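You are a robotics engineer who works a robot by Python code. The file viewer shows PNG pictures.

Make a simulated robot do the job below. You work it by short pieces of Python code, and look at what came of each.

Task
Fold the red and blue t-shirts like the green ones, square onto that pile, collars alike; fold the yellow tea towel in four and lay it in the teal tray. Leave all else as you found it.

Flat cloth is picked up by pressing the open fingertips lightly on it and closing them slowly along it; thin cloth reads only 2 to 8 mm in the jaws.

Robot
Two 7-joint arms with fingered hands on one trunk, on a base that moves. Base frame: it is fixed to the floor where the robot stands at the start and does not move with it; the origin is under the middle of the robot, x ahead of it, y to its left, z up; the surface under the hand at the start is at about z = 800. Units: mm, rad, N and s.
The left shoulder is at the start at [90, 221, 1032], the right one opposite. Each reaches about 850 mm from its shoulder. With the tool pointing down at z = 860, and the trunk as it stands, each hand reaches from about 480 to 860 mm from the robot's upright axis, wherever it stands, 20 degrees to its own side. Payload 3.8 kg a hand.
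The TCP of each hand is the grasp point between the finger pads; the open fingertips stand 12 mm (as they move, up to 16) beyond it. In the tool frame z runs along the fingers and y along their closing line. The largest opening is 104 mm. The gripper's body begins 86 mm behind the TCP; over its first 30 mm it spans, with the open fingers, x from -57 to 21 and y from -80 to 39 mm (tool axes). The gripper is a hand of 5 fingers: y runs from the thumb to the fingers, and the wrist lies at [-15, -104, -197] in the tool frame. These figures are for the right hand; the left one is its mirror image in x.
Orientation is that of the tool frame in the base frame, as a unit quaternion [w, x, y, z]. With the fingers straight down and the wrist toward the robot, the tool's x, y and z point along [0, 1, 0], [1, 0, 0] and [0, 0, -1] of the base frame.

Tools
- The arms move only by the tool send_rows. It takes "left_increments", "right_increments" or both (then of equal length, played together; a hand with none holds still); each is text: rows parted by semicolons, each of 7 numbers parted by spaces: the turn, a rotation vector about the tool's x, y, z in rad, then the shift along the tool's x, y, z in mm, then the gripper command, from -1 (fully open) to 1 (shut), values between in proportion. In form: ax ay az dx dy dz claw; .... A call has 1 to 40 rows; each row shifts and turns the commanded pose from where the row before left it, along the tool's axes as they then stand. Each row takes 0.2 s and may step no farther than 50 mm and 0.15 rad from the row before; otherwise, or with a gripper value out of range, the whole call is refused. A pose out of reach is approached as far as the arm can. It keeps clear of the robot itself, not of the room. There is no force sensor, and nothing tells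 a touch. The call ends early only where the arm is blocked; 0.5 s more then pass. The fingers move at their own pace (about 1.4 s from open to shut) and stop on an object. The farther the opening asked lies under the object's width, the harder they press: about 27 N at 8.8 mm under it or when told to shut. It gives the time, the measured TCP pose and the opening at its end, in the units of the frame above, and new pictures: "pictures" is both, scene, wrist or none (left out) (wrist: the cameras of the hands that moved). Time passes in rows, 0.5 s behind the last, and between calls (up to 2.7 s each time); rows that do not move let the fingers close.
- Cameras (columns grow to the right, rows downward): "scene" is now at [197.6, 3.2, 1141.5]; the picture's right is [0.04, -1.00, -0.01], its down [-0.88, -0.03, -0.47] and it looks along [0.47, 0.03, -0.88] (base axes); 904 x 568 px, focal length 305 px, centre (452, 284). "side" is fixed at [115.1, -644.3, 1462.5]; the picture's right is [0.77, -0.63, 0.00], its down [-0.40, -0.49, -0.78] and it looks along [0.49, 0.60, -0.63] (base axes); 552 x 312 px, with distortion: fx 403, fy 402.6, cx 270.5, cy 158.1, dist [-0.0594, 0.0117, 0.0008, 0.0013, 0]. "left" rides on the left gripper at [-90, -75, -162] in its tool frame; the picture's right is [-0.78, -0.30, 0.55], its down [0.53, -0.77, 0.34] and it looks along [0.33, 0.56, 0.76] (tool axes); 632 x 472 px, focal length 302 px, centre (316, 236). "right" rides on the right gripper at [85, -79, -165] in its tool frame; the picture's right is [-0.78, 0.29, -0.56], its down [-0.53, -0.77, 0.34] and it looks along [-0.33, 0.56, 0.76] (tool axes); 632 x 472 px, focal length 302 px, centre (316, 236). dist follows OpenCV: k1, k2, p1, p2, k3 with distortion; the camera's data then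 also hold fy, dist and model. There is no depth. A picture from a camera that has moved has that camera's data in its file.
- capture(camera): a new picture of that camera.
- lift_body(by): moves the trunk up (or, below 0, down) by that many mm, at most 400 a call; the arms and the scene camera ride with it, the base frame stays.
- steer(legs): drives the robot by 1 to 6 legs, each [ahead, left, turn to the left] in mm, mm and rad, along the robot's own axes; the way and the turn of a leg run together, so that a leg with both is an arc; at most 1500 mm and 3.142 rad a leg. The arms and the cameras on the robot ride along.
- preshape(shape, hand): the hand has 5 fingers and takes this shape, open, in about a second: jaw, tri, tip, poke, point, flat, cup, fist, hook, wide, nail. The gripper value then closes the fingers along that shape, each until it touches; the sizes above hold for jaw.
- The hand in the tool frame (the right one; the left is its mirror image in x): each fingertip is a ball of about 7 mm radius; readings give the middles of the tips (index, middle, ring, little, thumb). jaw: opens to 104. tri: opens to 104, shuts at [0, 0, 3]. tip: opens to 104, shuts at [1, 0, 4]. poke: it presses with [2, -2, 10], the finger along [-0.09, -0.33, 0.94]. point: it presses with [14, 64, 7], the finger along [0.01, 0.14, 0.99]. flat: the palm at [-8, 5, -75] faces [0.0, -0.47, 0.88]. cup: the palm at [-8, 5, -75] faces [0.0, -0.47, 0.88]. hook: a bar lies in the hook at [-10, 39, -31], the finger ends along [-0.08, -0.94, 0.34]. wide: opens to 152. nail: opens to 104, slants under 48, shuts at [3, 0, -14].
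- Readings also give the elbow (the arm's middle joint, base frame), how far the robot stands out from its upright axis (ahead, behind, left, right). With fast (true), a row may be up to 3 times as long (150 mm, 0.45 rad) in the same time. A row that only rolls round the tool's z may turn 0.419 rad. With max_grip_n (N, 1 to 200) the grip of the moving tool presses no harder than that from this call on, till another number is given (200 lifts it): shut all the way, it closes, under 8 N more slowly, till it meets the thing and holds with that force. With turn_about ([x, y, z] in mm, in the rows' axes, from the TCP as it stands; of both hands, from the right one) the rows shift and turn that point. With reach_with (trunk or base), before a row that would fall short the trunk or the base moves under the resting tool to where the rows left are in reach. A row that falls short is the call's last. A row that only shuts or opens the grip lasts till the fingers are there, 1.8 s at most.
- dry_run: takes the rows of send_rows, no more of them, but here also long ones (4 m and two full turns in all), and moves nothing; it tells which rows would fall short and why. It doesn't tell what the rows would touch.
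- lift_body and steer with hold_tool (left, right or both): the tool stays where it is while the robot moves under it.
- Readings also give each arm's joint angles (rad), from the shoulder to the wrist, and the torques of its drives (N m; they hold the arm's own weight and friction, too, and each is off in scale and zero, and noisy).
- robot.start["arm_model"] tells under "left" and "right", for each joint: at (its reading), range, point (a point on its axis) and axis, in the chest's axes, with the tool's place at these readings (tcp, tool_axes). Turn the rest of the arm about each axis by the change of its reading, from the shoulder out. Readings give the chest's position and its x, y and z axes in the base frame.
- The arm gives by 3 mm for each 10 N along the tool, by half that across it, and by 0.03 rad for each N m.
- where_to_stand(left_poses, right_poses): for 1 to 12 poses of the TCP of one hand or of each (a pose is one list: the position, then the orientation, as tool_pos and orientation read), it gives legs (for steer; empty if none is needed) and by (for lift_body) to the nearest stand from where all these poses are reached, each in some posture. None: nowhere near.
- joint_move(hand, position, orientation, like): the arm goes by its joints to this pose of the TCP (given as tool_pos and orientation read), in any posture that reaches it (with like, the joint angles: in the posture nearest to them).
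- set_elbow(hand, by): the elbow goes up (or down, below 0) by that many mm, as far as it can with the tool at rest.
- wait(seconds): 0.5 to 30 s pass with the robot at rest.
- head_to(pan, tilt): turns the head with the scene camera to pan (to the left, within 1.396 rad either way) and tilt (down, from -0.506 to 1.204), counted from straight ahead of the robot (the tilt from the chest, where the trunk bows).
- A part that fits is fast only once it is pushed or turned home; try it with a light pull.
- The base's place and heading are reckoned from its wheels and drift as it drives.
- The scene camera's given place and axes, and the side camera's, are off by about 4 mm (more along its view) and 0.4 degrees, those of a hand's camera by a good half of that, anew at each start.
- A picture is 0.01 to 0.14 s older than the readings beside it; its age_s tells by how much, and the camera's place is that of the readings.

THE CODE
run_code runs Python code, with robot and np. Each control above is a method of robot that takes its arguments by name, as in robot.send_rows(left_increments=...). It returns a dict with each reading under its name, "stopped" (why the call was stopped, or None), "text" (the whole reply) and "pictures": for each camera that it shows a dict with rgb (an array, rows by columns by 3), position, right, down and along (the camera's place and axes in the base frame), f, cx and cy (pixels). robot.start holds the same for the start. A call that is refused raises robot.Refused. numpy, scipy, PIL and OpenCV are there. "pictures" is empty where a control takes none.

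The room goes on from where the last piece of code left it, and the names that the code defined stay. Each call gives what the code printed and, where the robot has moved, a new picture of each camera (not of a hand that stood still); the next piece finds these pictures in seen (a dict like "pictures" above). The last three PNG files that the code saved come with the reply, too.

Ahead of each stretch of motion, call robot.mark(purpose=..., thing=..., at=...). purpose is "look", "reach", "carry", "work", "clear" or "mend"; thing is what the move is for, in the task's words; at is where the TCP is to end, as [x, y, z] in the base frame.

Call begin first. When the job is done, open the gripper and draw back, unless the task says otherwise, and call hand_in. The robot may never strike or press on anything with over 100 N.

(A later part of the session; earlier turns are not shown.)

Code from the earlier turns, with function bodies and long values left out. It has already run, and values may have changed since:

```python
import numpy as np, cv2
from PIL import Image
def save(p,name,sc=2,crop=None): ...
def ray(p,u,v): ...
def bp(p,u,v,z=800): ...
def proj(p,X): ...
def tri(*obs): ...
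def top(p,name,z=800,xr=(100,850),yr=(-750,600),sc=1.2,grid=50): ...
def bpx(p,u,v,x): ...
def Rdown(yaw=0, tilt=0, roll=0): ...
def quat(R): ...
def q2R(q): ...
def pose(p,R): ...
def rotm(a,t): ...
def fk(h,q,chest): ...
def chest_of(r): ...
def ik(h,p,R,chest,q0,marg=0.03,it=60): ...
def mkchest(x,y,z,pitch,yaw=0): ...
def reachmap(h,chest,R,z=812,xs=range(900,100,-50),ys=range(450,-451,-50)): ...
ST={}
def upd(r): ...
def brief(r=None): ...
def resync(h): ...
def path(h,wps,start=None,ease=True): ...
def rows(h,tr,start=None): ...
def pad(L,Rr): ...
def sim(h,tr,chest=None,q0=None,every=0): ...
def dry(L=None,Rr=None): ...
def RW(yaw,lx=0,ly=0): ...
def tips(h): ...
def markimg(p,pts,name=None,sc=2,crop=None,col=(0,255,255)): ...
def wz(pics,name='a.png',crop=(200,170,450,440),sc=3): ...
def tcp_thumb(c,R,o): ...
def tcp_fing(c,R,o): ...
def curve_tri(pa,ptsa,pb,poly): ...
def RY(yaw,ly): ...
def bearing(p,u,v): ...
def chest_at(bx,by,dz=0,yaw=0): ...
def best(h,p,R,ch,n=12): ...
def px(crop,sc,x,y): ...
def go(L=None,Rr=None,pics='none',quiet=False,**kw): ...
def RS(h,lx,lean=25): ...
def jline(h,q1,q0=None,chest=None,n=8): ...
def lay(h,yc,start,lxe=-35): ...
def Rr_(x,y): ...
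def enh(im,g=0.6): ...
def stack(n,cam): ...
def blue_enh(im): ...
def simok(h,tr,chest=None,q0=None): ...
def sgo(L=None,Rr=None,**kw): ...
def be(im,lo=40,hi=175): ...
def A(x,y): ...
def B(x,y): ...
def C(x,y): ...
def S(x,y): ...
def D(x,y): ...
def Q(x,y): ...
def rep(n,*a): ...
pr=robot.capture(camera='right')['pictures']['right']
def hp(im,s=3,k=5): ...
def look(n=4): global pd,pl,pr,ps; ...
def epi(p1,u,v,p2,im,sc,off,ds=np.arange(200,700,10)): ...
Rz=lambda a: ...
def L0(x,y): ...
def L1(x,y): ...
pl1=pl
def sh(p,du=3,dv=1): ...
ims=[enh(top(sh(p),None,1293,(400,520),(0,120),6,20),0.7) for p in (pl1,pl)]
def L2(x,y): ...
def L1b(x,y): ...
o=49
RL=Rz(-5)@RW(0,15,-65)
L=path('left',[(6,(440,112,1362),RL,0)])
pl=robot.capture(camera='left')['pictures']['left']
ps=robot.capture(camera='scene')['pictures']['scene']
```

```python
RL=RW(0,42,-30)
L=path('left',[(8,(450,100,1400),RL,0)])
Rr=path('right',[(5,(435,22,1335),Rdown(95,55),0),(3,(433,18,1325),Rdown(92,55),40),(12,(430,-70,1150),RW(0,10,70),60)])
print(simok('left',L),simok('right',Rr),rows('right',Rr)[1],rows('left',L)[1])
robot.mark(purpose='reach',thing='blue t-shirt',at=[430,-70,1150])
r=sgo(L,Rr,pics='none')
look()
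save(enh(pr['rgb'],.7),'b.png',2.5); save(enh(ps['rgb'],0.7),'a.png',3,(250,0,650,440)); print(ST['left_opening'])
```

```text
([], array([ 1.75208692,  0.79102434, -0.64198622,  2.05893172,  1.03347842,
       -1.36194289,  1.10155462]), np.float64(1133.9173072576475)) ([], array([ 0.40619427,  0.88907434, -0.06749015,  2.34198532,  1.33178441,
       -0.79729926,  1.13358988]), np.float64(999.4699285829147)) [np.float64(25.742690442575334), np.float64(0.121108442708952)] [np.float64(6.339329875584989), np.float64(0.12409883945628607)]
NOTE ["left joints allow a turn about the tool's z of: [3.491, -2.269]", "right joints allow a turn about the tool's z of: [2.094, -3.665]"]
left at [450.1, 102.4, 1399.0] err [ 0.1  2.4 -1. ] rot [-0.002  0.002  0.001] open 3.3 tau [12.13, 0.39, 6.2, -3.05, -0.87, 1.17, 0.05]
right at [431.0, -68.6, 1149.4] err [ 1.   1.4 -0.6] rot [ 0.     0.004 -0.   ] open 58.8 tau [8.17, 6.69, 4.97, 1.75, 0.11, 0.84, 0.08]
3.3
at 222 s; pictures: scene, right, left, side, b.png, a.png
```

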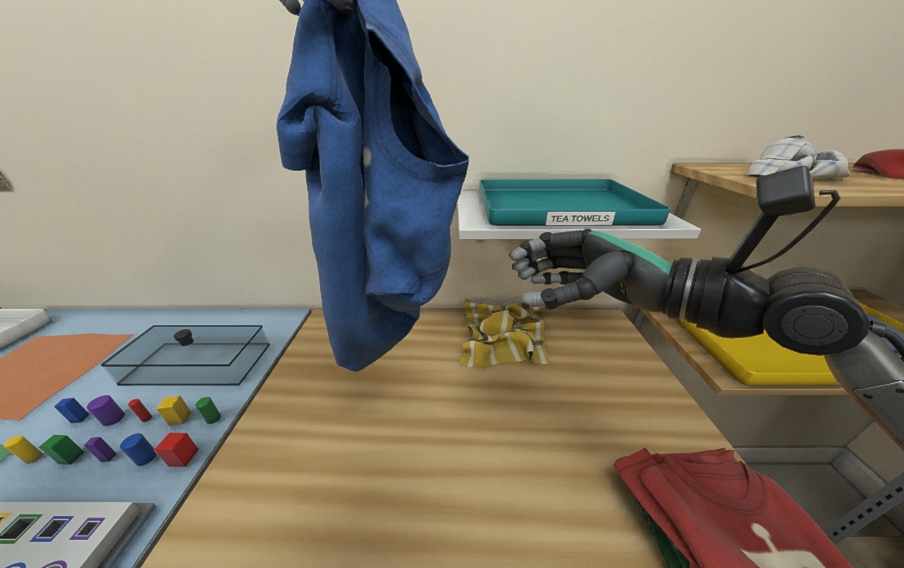

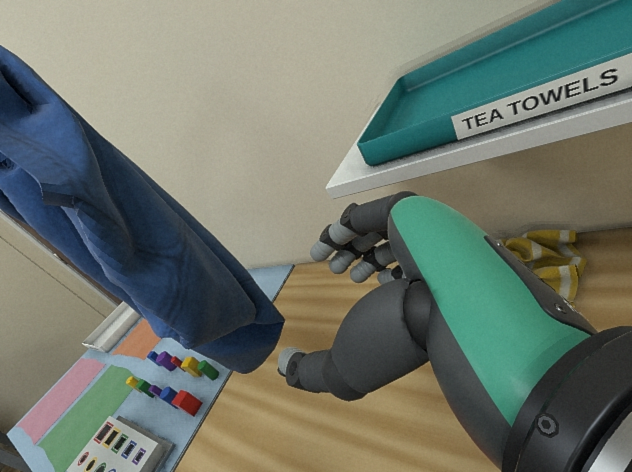

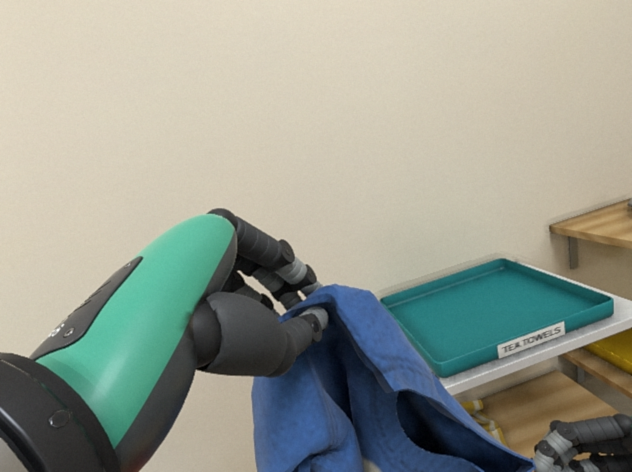

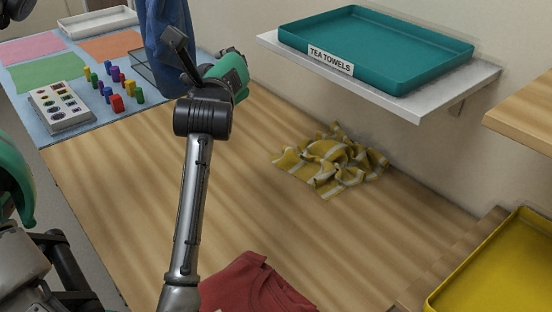

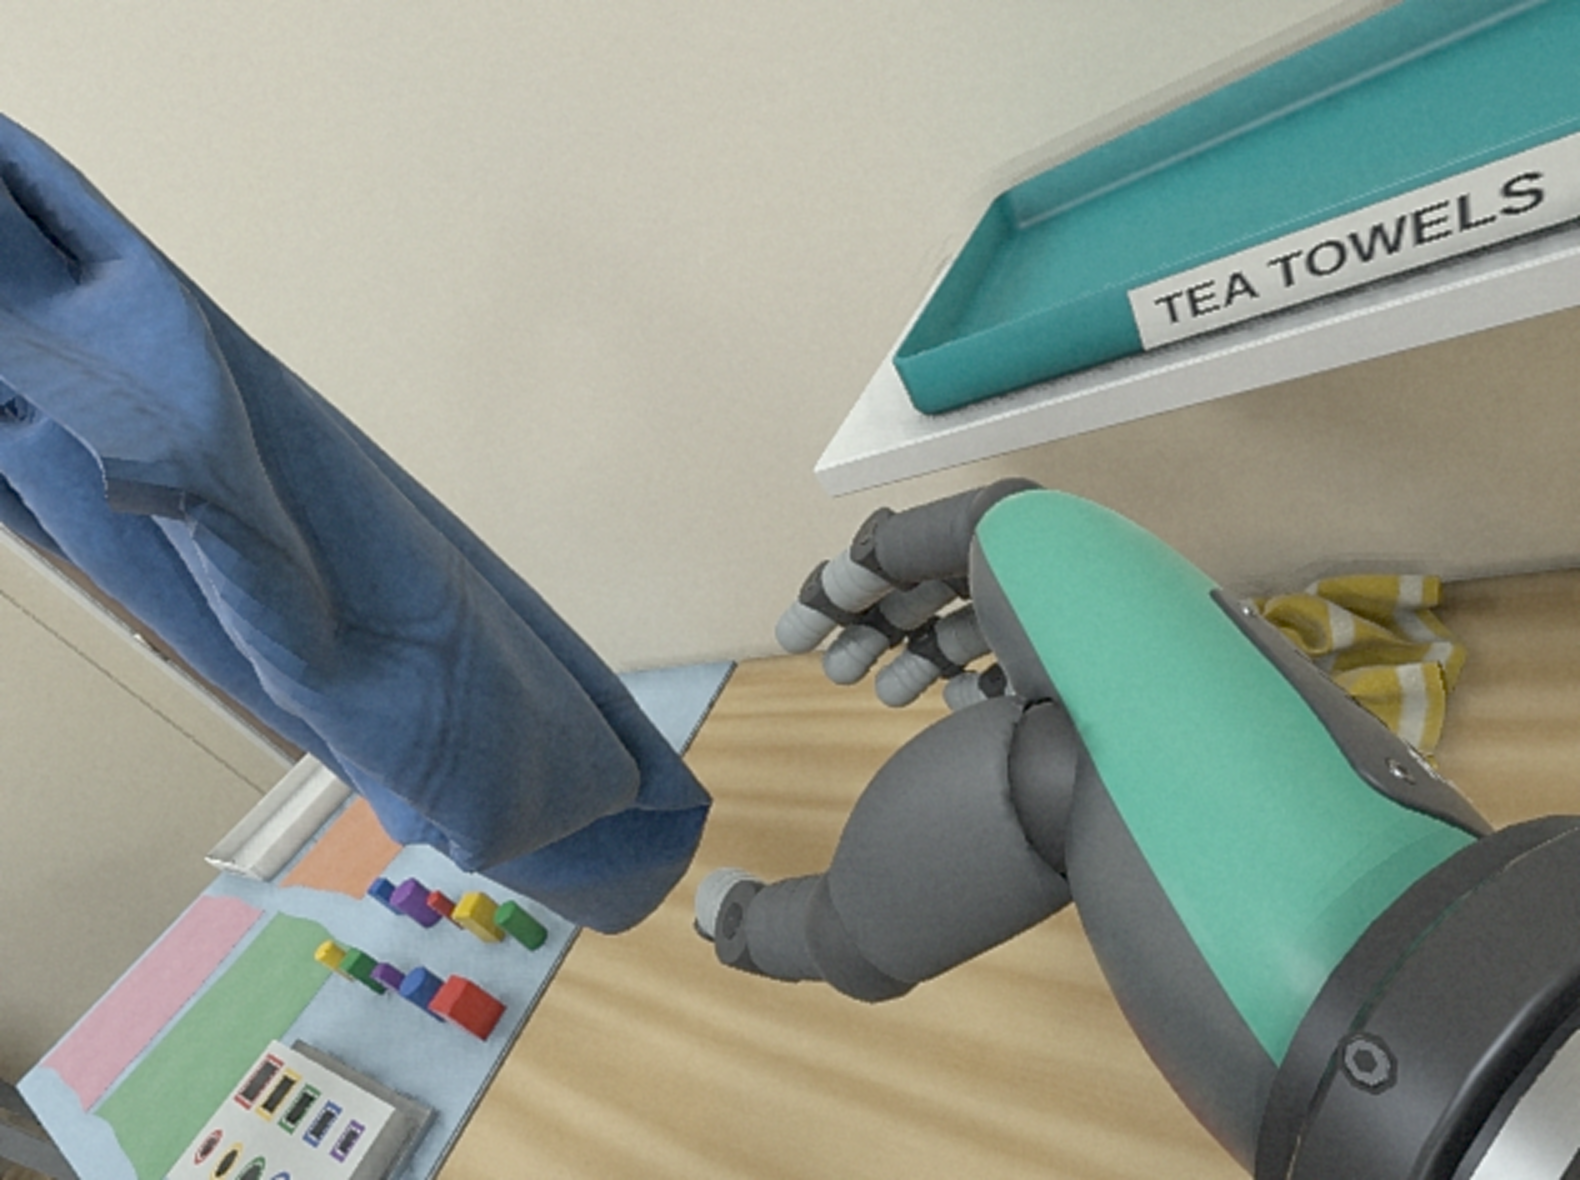

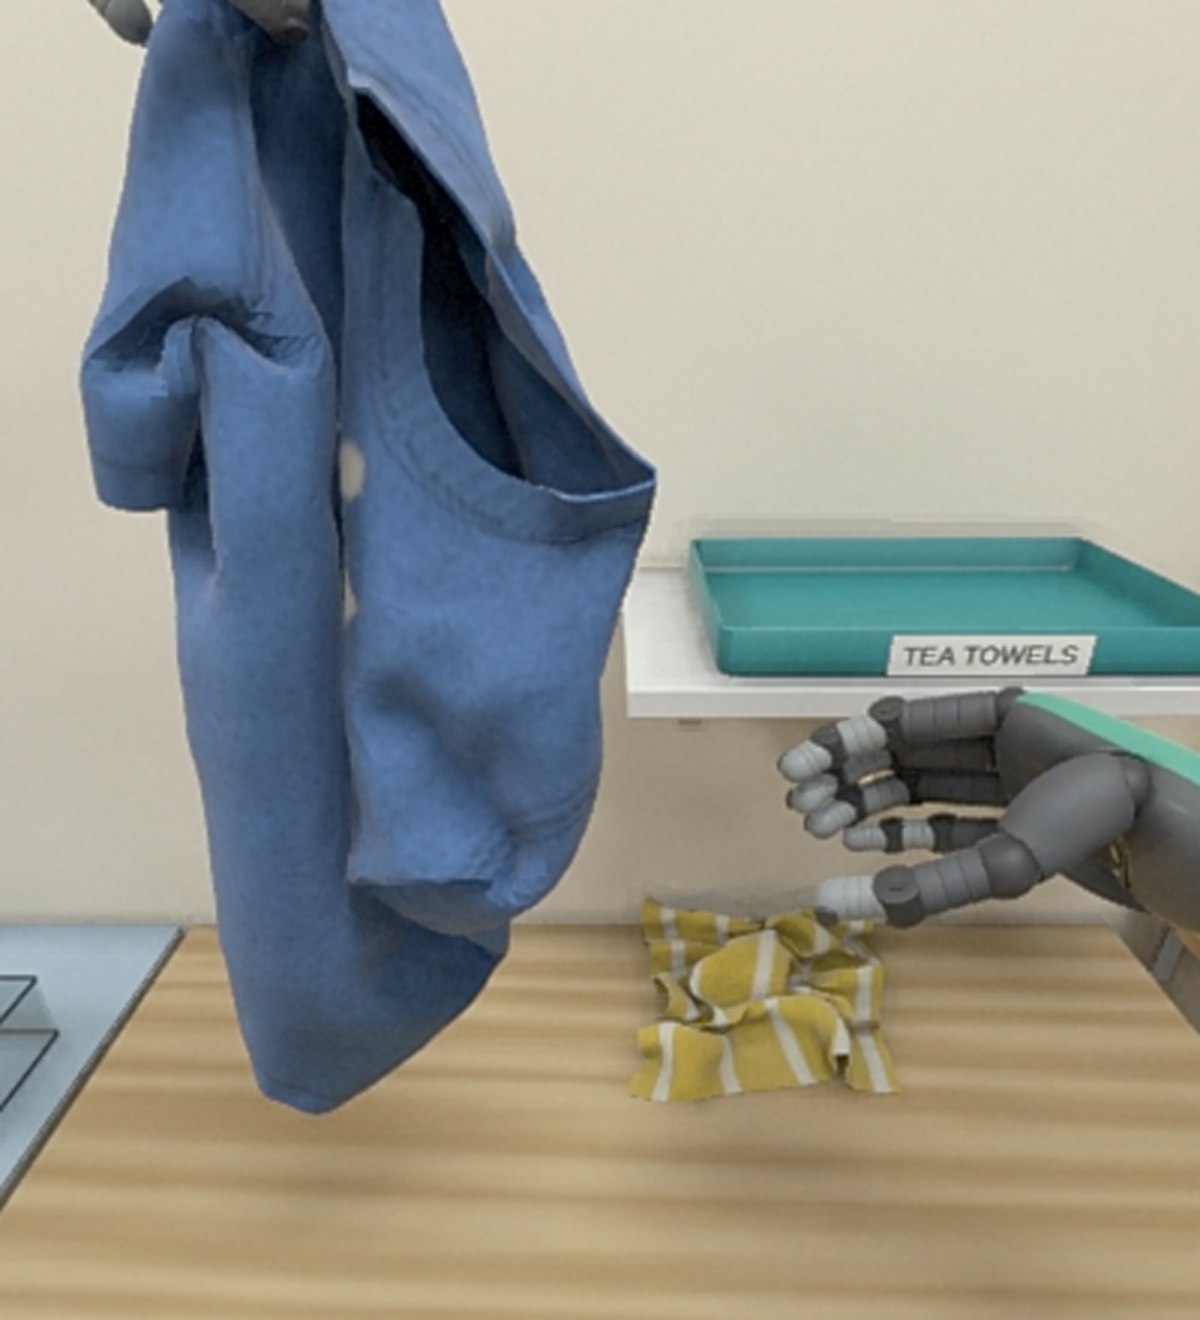

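```python
look(); prA=pr
im=cv2.resize(enh(ps['rgb'],.7)[100:380,320:520],None,fx=5,fy=5,interpolation=cv2.INTER_CUBIC)
h=cv2.resize(hp(pr['rgb'].astype(float),4,4)[120:400,20:300],None,fx=5,fy=5,interpolation=cv2.INTER_CUBIC)
o,d=epi(pr,435/2.5+7,640/2.5,ps,im,5,(320,100),np.arange(200,400,10)); print([(t,(o+t*d).round().tolist()) for t in (260,280,300,320)])
Image.fromarray(np.hstack([im,np.dstack([h]*3)])).save('a.png')
print('neck',tri((ps,250+655/3,480/3),(pr,108/2.5+7,500/2.5)))
```

```text
[(260, [435.0, 42.0, 1196.0]), (280, [442.0, 59.0, 1191.0]), (300, [450.0, 77.0, 1186.0]), (320, [458.0, 94.0, 1180.0])]
neck (array([ 390.2,    1.4, 1279.3]), [array([-0.6,  6.7]), array([-7.5, -9.3])])
at 222 s; pictures: none, as the robot has not moved
```

View a.png

```text
The path a.png is not an absolute path, it should start with `/`. Maybe you meant /a.png?
```

```python
Image.fromarray(np.hstack([im,np.dstack([h]*3)[:im.shape[0]]])).resize((1920,1120)).save('e.png')
import os; print(os.getcwd(), im.shape,h.shape)
```

```text
/workdir/runs/start0 (1400, 1000, 3) (1400, 1400)
at 222 s; pictures: e.png
```

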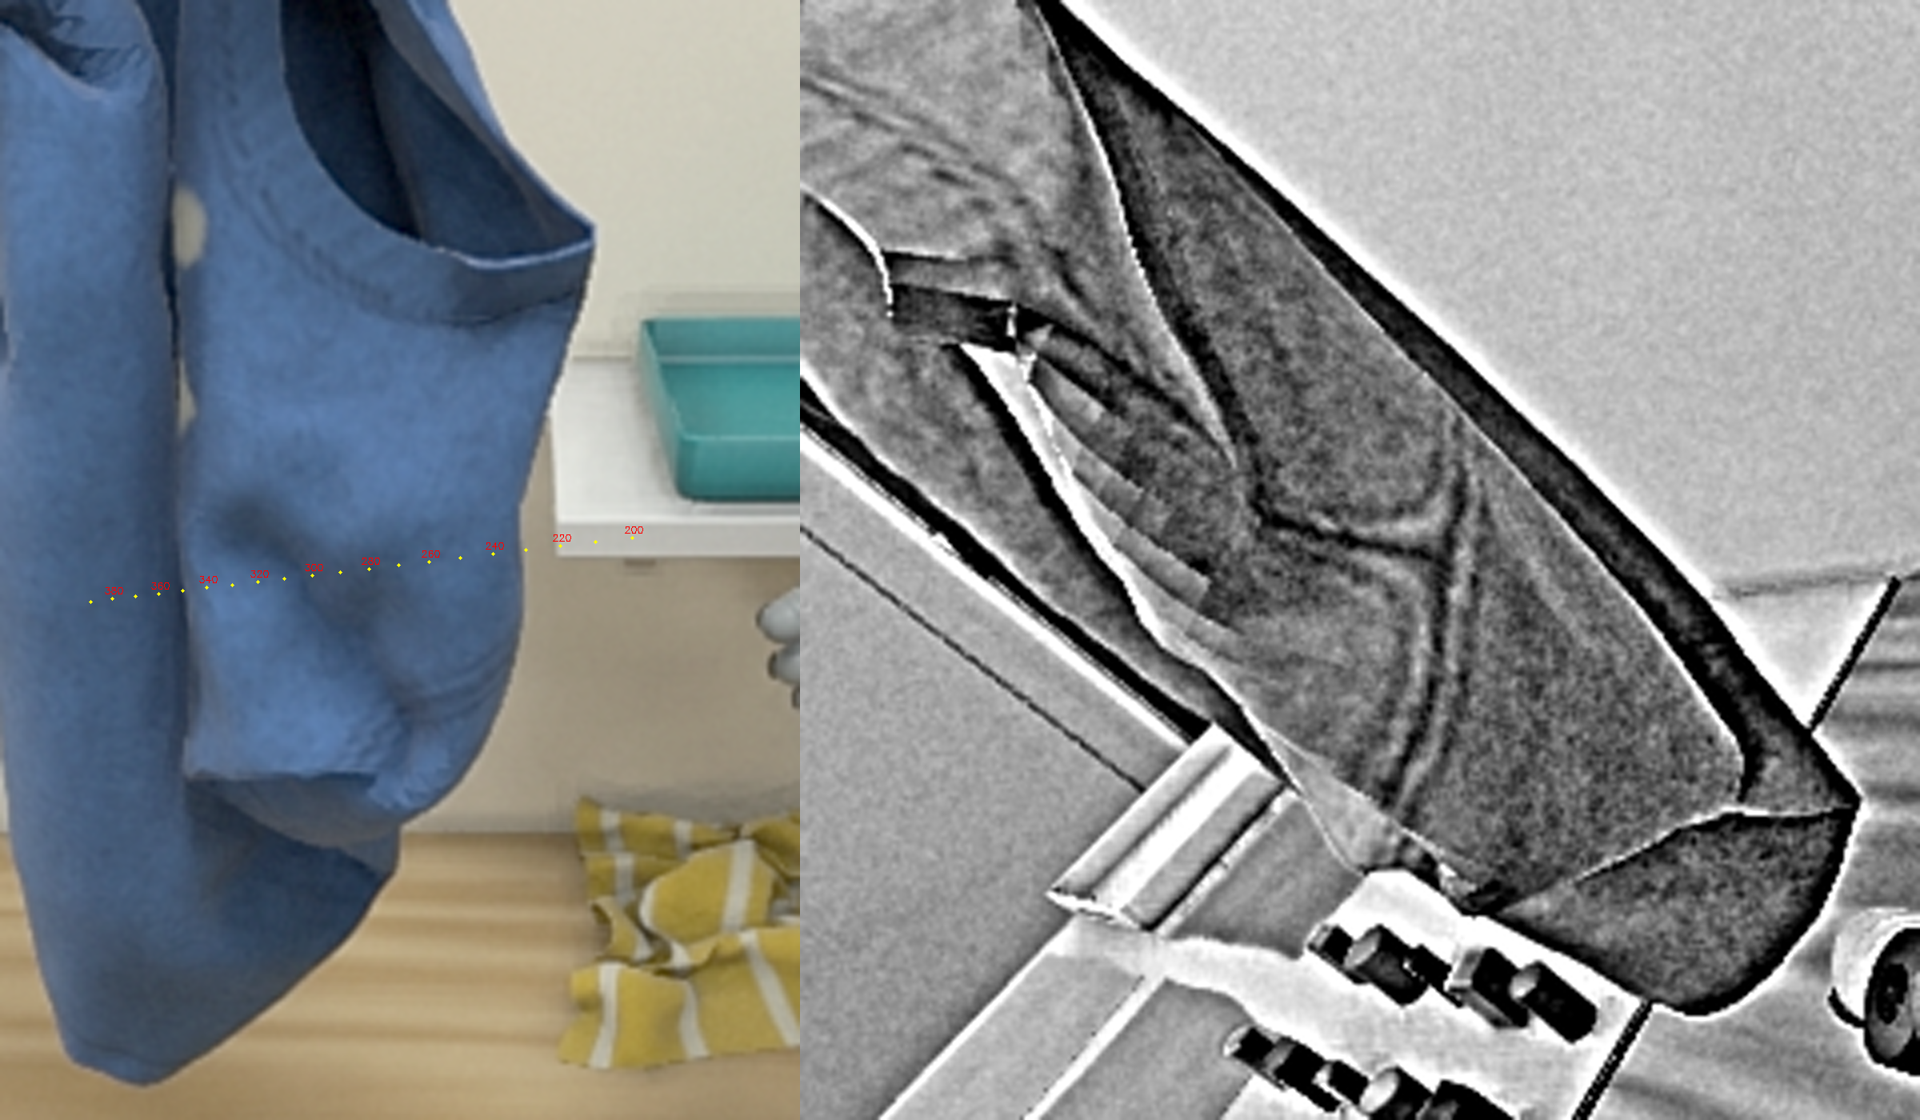

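```python
RR=Rz(12)@RW(0,0,82)
Rr=path('right',[(5,(432,-42,1210),RR,74)])
robot.mark(purpose='reach',thing='blue t-shirt',at=[420,40,1205])
r=sgo(None,Rr,pics='none')
look()
save(hp(pr['rgb'].astype(float),4,4),'a.png',4,(100,150,420,450)); save(enh(ps['rgb'],0.7),'b.png',4,(320,100,620,380))
print(pr['position'],prA['position'],tips('right').round())
```

```text
NOTE ["right joints allow a turn about the tool's z of: [2.618, -3.491]"]
right at [433.2, -40.4, 1210.6] err [1.2 1.6 0.6] rot [-0.003  0.     0.003] open 73.6 tau [9.47, 4.79, 5.08, 2.13, 0.22, 0.86, 0.12]
[ 388.5 -196.8 1316.8] [ 332.5 -186.7 1267.3] [[ 475.  -27. 1216.]
 [ 475.  -29. 1199.]
 [ 479.  -35. 1183.]
 [ 479.  -50. 1170.]
 [ 388.  -47. 1210.]]
at 224 s; pictures: scene, right, side, a.png, b.png
```

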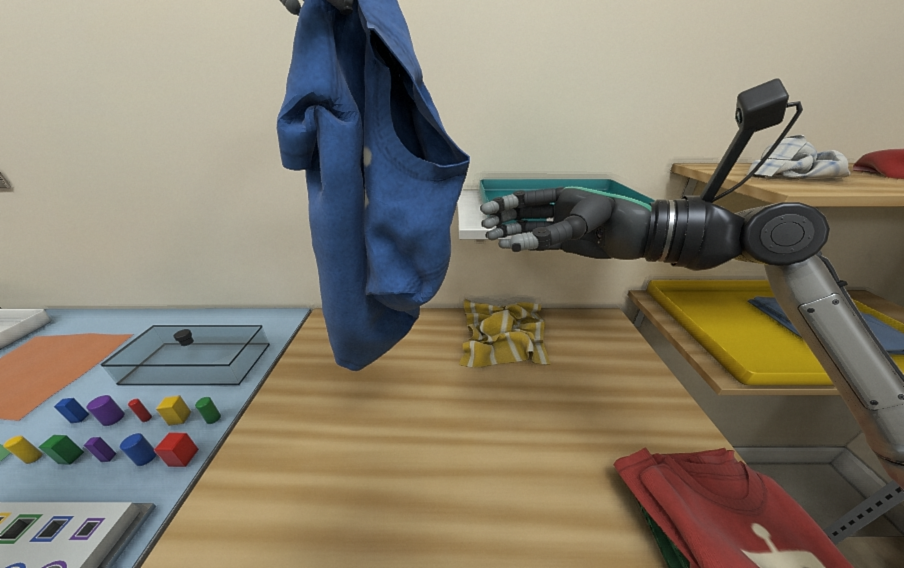

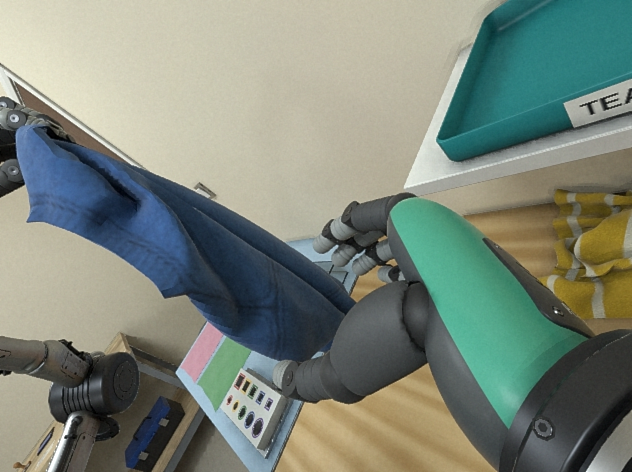

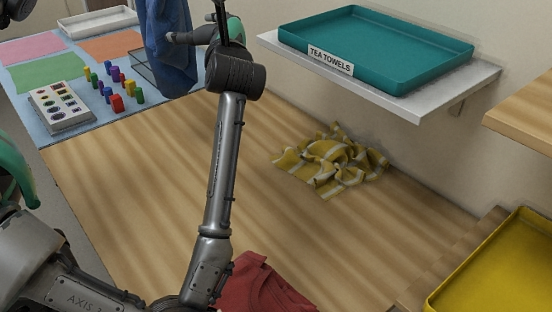

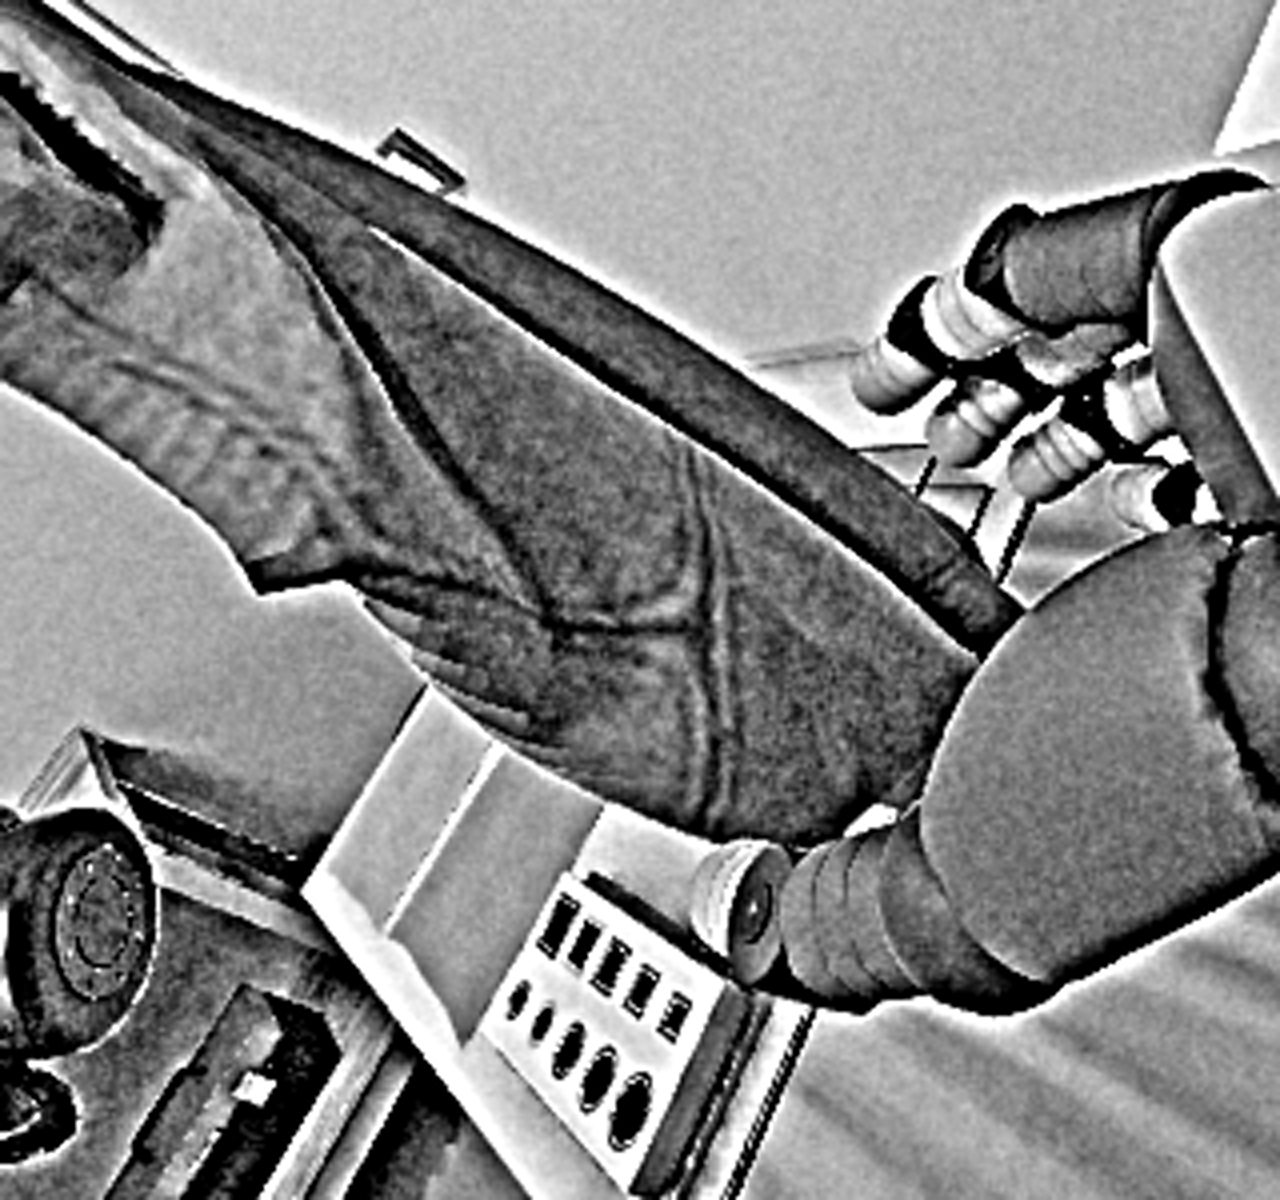

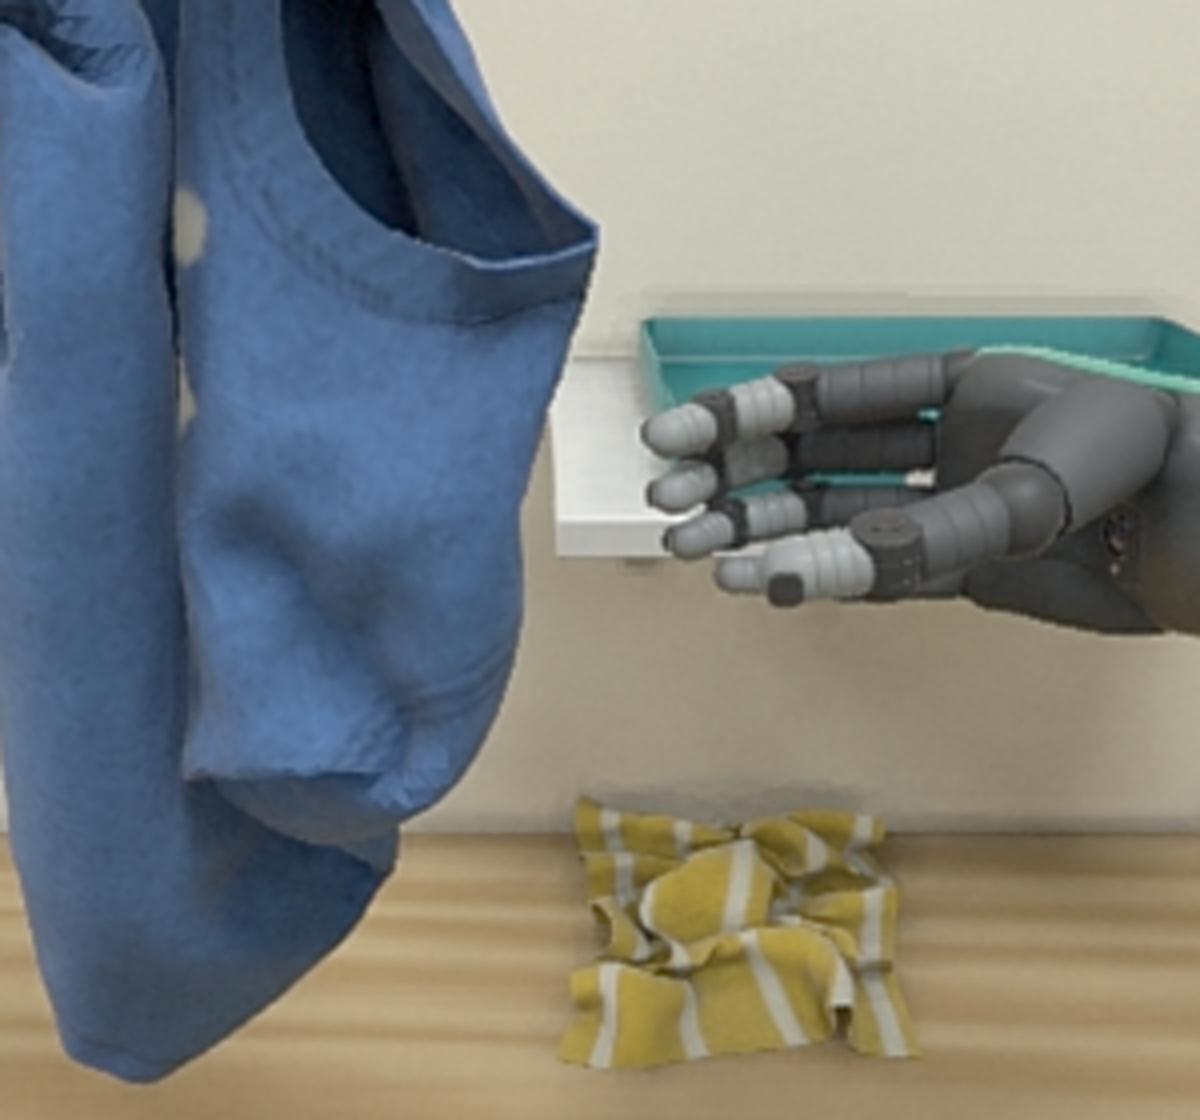

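```python
def RA(x,y): return (prA,20+(x-800)/4-0.5+7,120+y/4-0.5)
def RB(x,y): return (pr,100+x/4-0.5+7,150+y/4-0.5)
for n,a,b in [('junction',(1445,555),(705,625)),('kink',(1262,512),(545,618)),('neck',(892,310),(258,588)),('armhole back',(1455,430),(688,450)),('armhole front',(1400,810),(708,825))]:
    print(n,tri(RA(*a),RB(*b)))
ims=[enh(top(sh(p,7,0),None,1205,(360,500),(-20,120),5,20),0.6) for p in (prA,pr)]
Image.fromarray(np.hstack(ims)).save('f.png')
```

```text
junction (array([ 426.8,   18. , 1198.7]), [array([0.8, 0.1]), array([-0.6,  0.1])])
kink (array([ 413.9,   30.1, 1223.4]), [array([-0.4, -0. ]), array([ 0.3, -0. ])])
neck (array([ 393.2,   10.8, 1275.8]), [array([0.8, 0.1]), array([-0.5,  0.1])])
armhole back (array([ 465.9,   57.2, 1203.1]), [array([0.6, 0.1]), array([-0.5,  0.1])])
armhole front (array([ 395. ,   34.8, 1166.6]), [array([ 1.2, -0. ]), array([-0.9,  0.2])])
at 224 s; pictures: f.png
```

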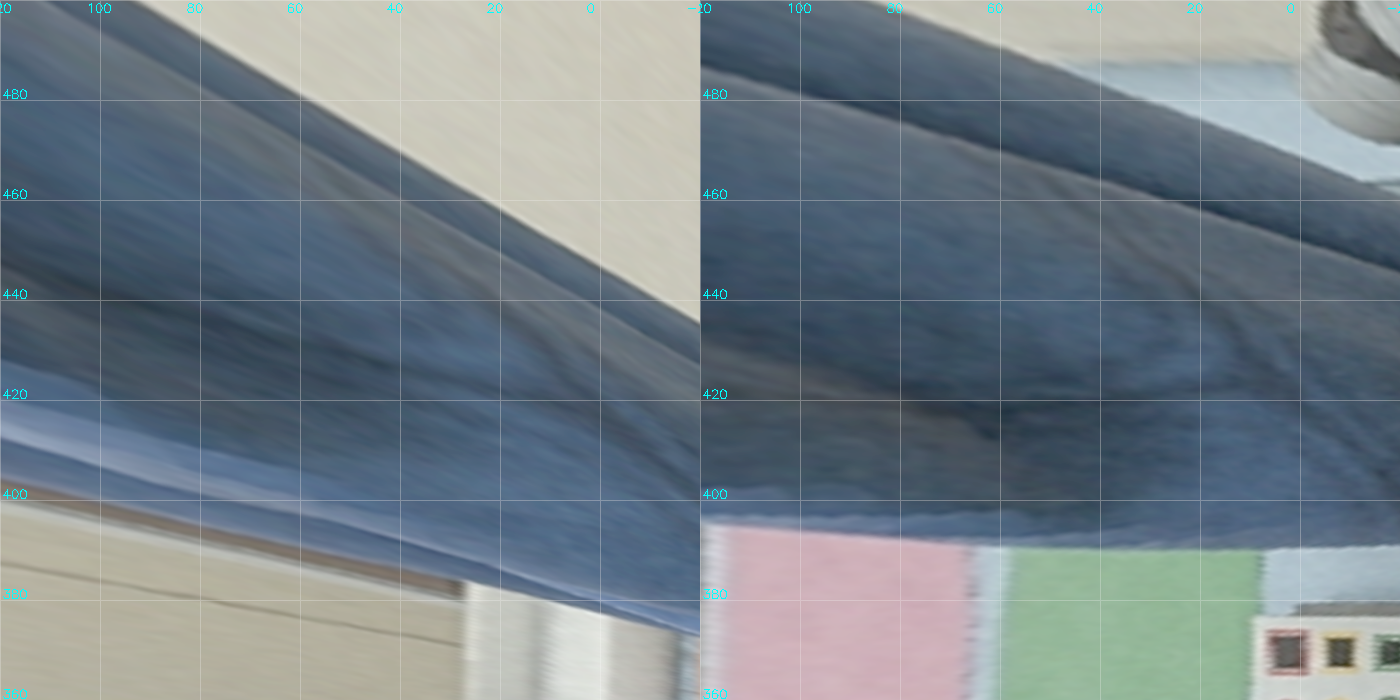

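```python
RR=Rz(5)@RW(0,0,84)
Rr=path('right',[(5,(426,41,1203),RR,76),(9,(426,42,1203),RR,0)])
Rr+=[Rr[-1]]*2
r=sgo(None,Rr,pics='none',max_grip_n=14)
look()
save(enh(pr['rgb'],.6),'a.png',4,(100,150,450,450)); save(enh(ps['rgb'],0.7),'b.png',4,(320,100,620,380))
print(tips('right').round(),ST['left_opening'])
```

```text
NOTE ["right joints allow a turn about the tool's z of: [2.618, -0.524]"]
right at [427.3, 43.5, 1202.3] err [ 1.3  1.5 -0.7] rot [ 0.002 -0.002  0.   ] open 9.6 tau [10.16, 1.94, 4.99, 2.1, -0.07, 0.92, 0.09]
[[ 437.   48. 1208.]
 [ 436.   45. 1191.]
 [ 436.   42. 1175.]
 [ 438.   28. 1161.]
 [ 425.   43. 1203.]] 3.3
at 229 s; pictures: scene, right, side, a.png, b.png
```

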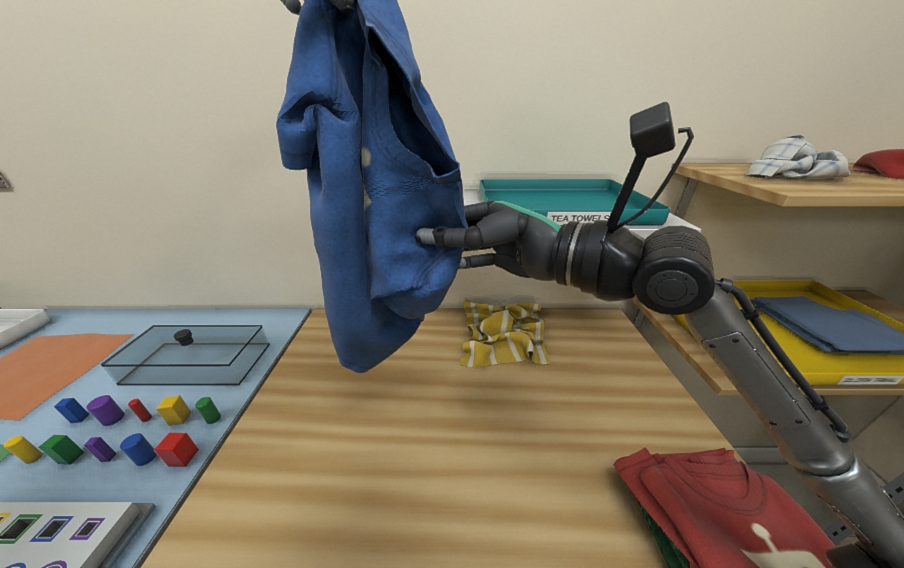

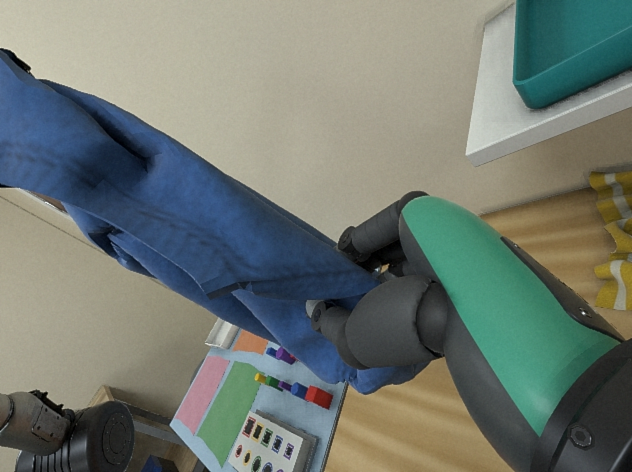

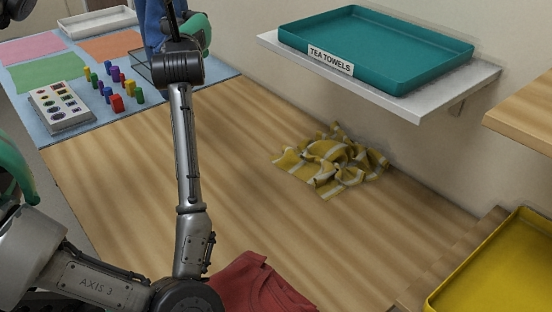

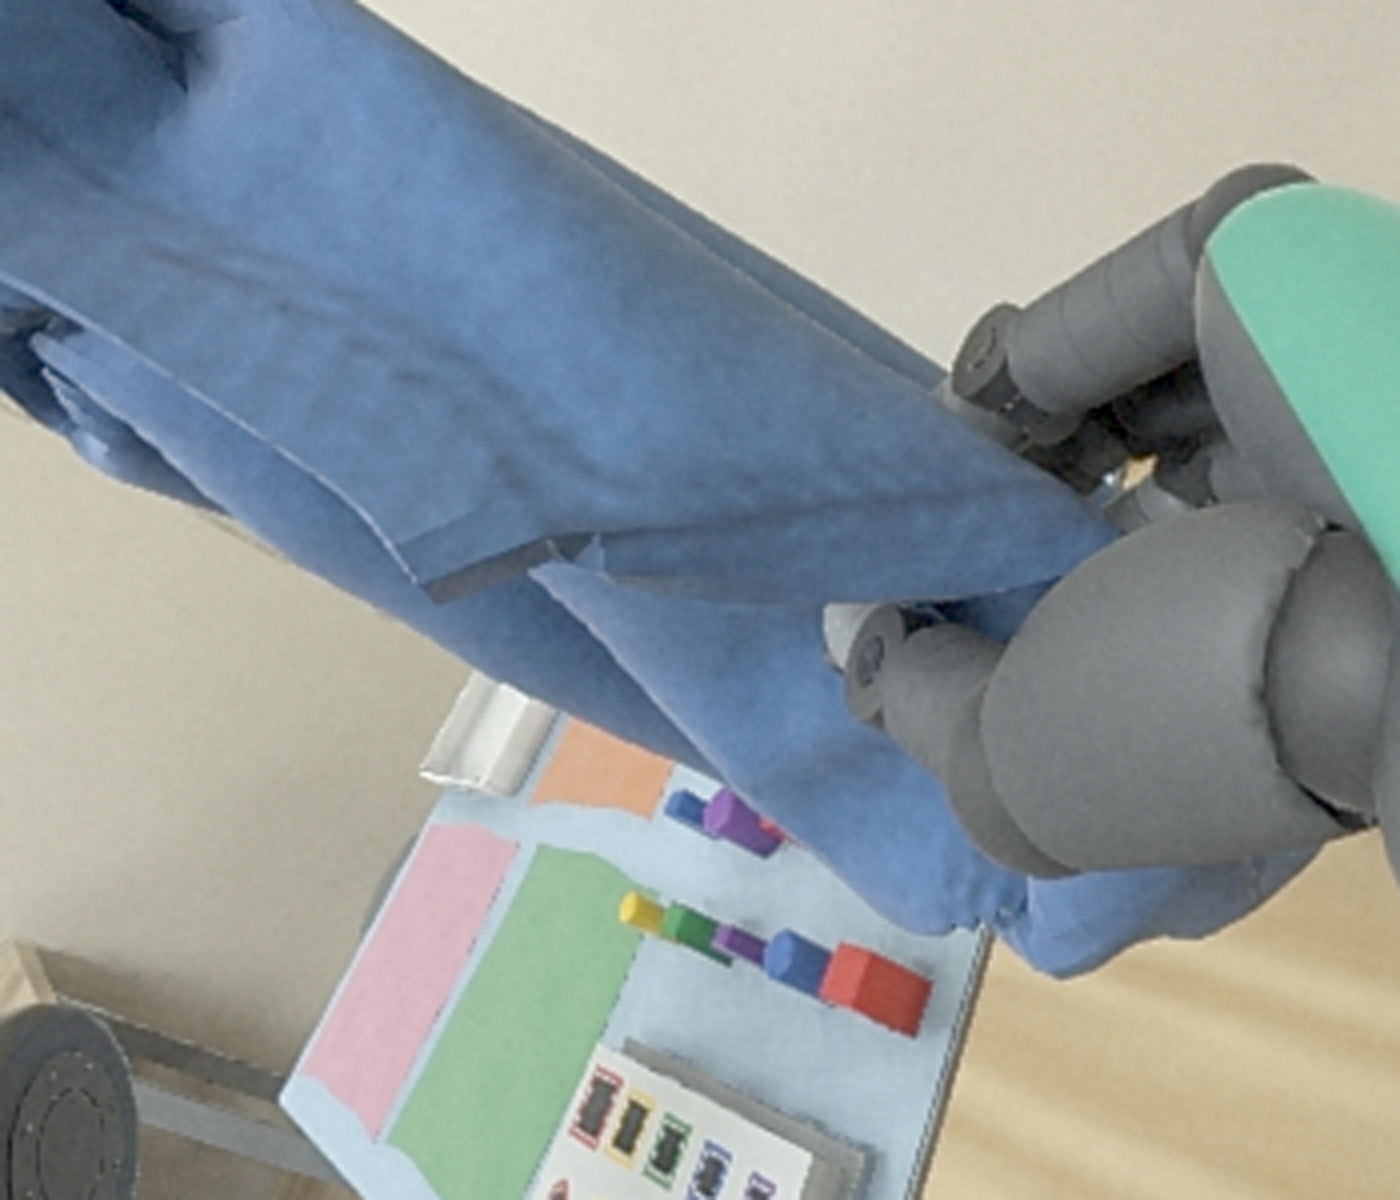

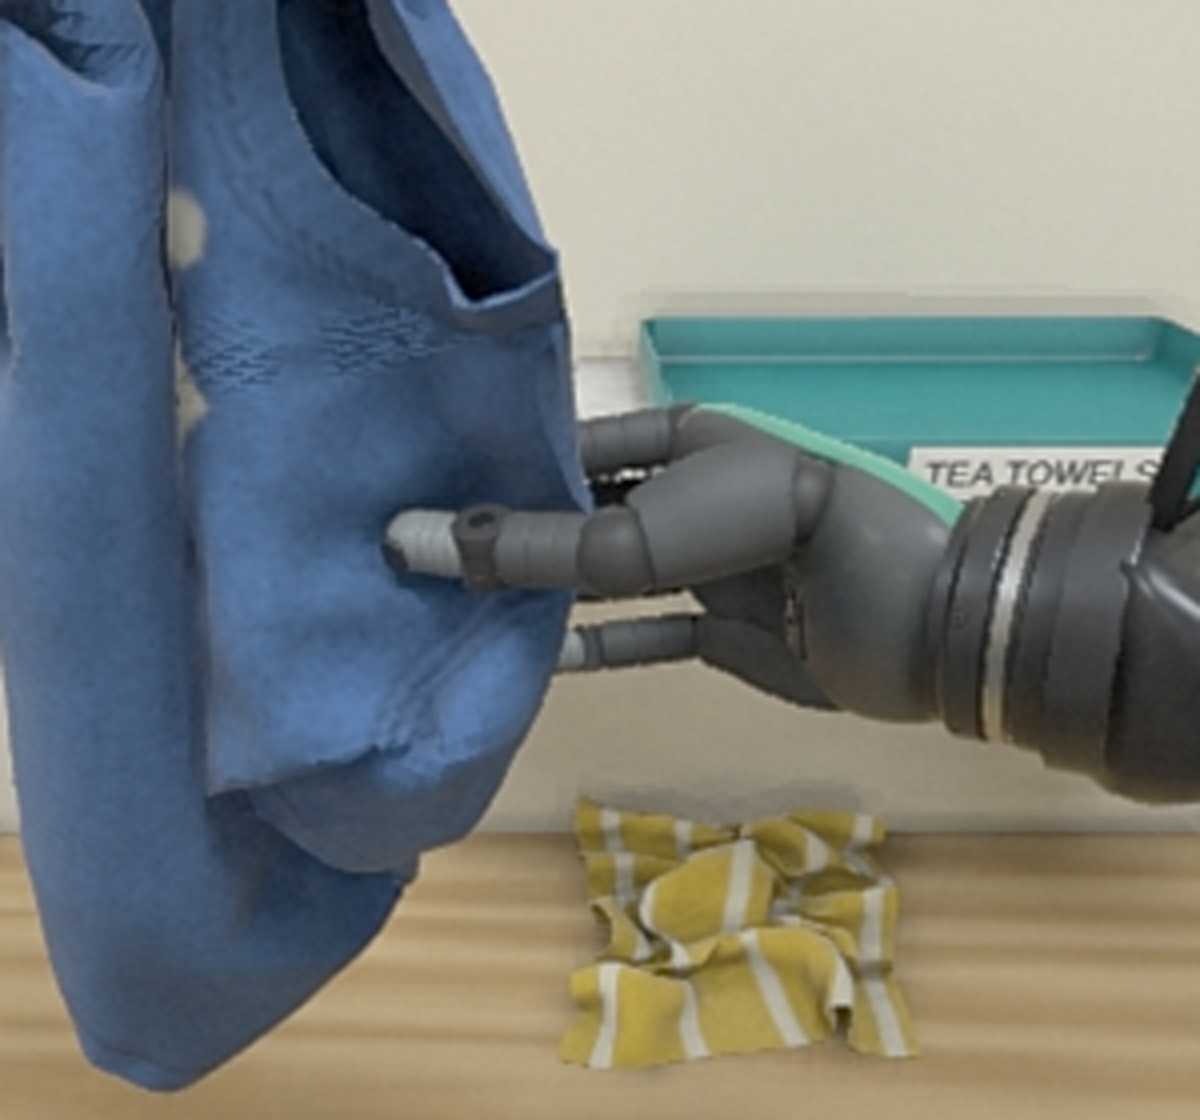

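```python
L=path('left',[(11,(450,215,1320),RW(0,45,-22),0)])
Rr=path('right',[(5,(438,0,1240),RW(0,22,55),0),(6,(450,0,1292),RW(0,45,22),0)])
print(simok('left',L),simok('right',Rr),rows('right',Rr)[1],rows('left',L)[1], max(np.linalg.norm(a[0]-b[0]) for a,b in zip(L,Rr)))
robot.mark(purpose='work',thing='blue t-shirt',at=[450,0,1292])
r=sgo(L,Rr,pics='none')
look()
save(enh(ps['rgb'],0.7),'a.png',3,(130,0,650,440))
```

```text
([], array([ 1.3093104 ,  1.32267578, -0.40052855,  2.28567463,  1.15076256,
       -1.03536065,  0.9782554 ]), np.float64(1161.0189058590008)) ([], array([ 1.56550643,  0.61588424, -0.81682569,  2.29661169,  0.55631826,
       -1.53329878,  1.26664325]), np.float64(1006.0582933945648)) [np.float64(14.255631171151213), np.float64(0.1303492064829625)] [np.float64(15.892920996577148), np.float64(0.016915863623182256)] 216.8155898453799
NOTE ["left joints allow a turn about the tool's z of: [3.665, -2.094]", "right joints allow a turn about the tool's z of: [1.571, -4.189]"]
left at [450.0, 216.5, 1318.7] err [ 0.   1.5 -1.3] rot [0.    0.001 0.   ] open 3.3 tau [8.63, 4.24, 6.36, -3.16, -0.69, 0.95, -0.08]
right at [450.9, 1.7, 1291.1] err [ 0.9  1.7 -0.9] rot [-0.003  0.    -0.002] open 5.5 tau [11.27, 0.27, 5.44, -1.05, -1.02, 0.41, 0.1]
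at 232 s; pictures: scene, right, left, side, a.png
```

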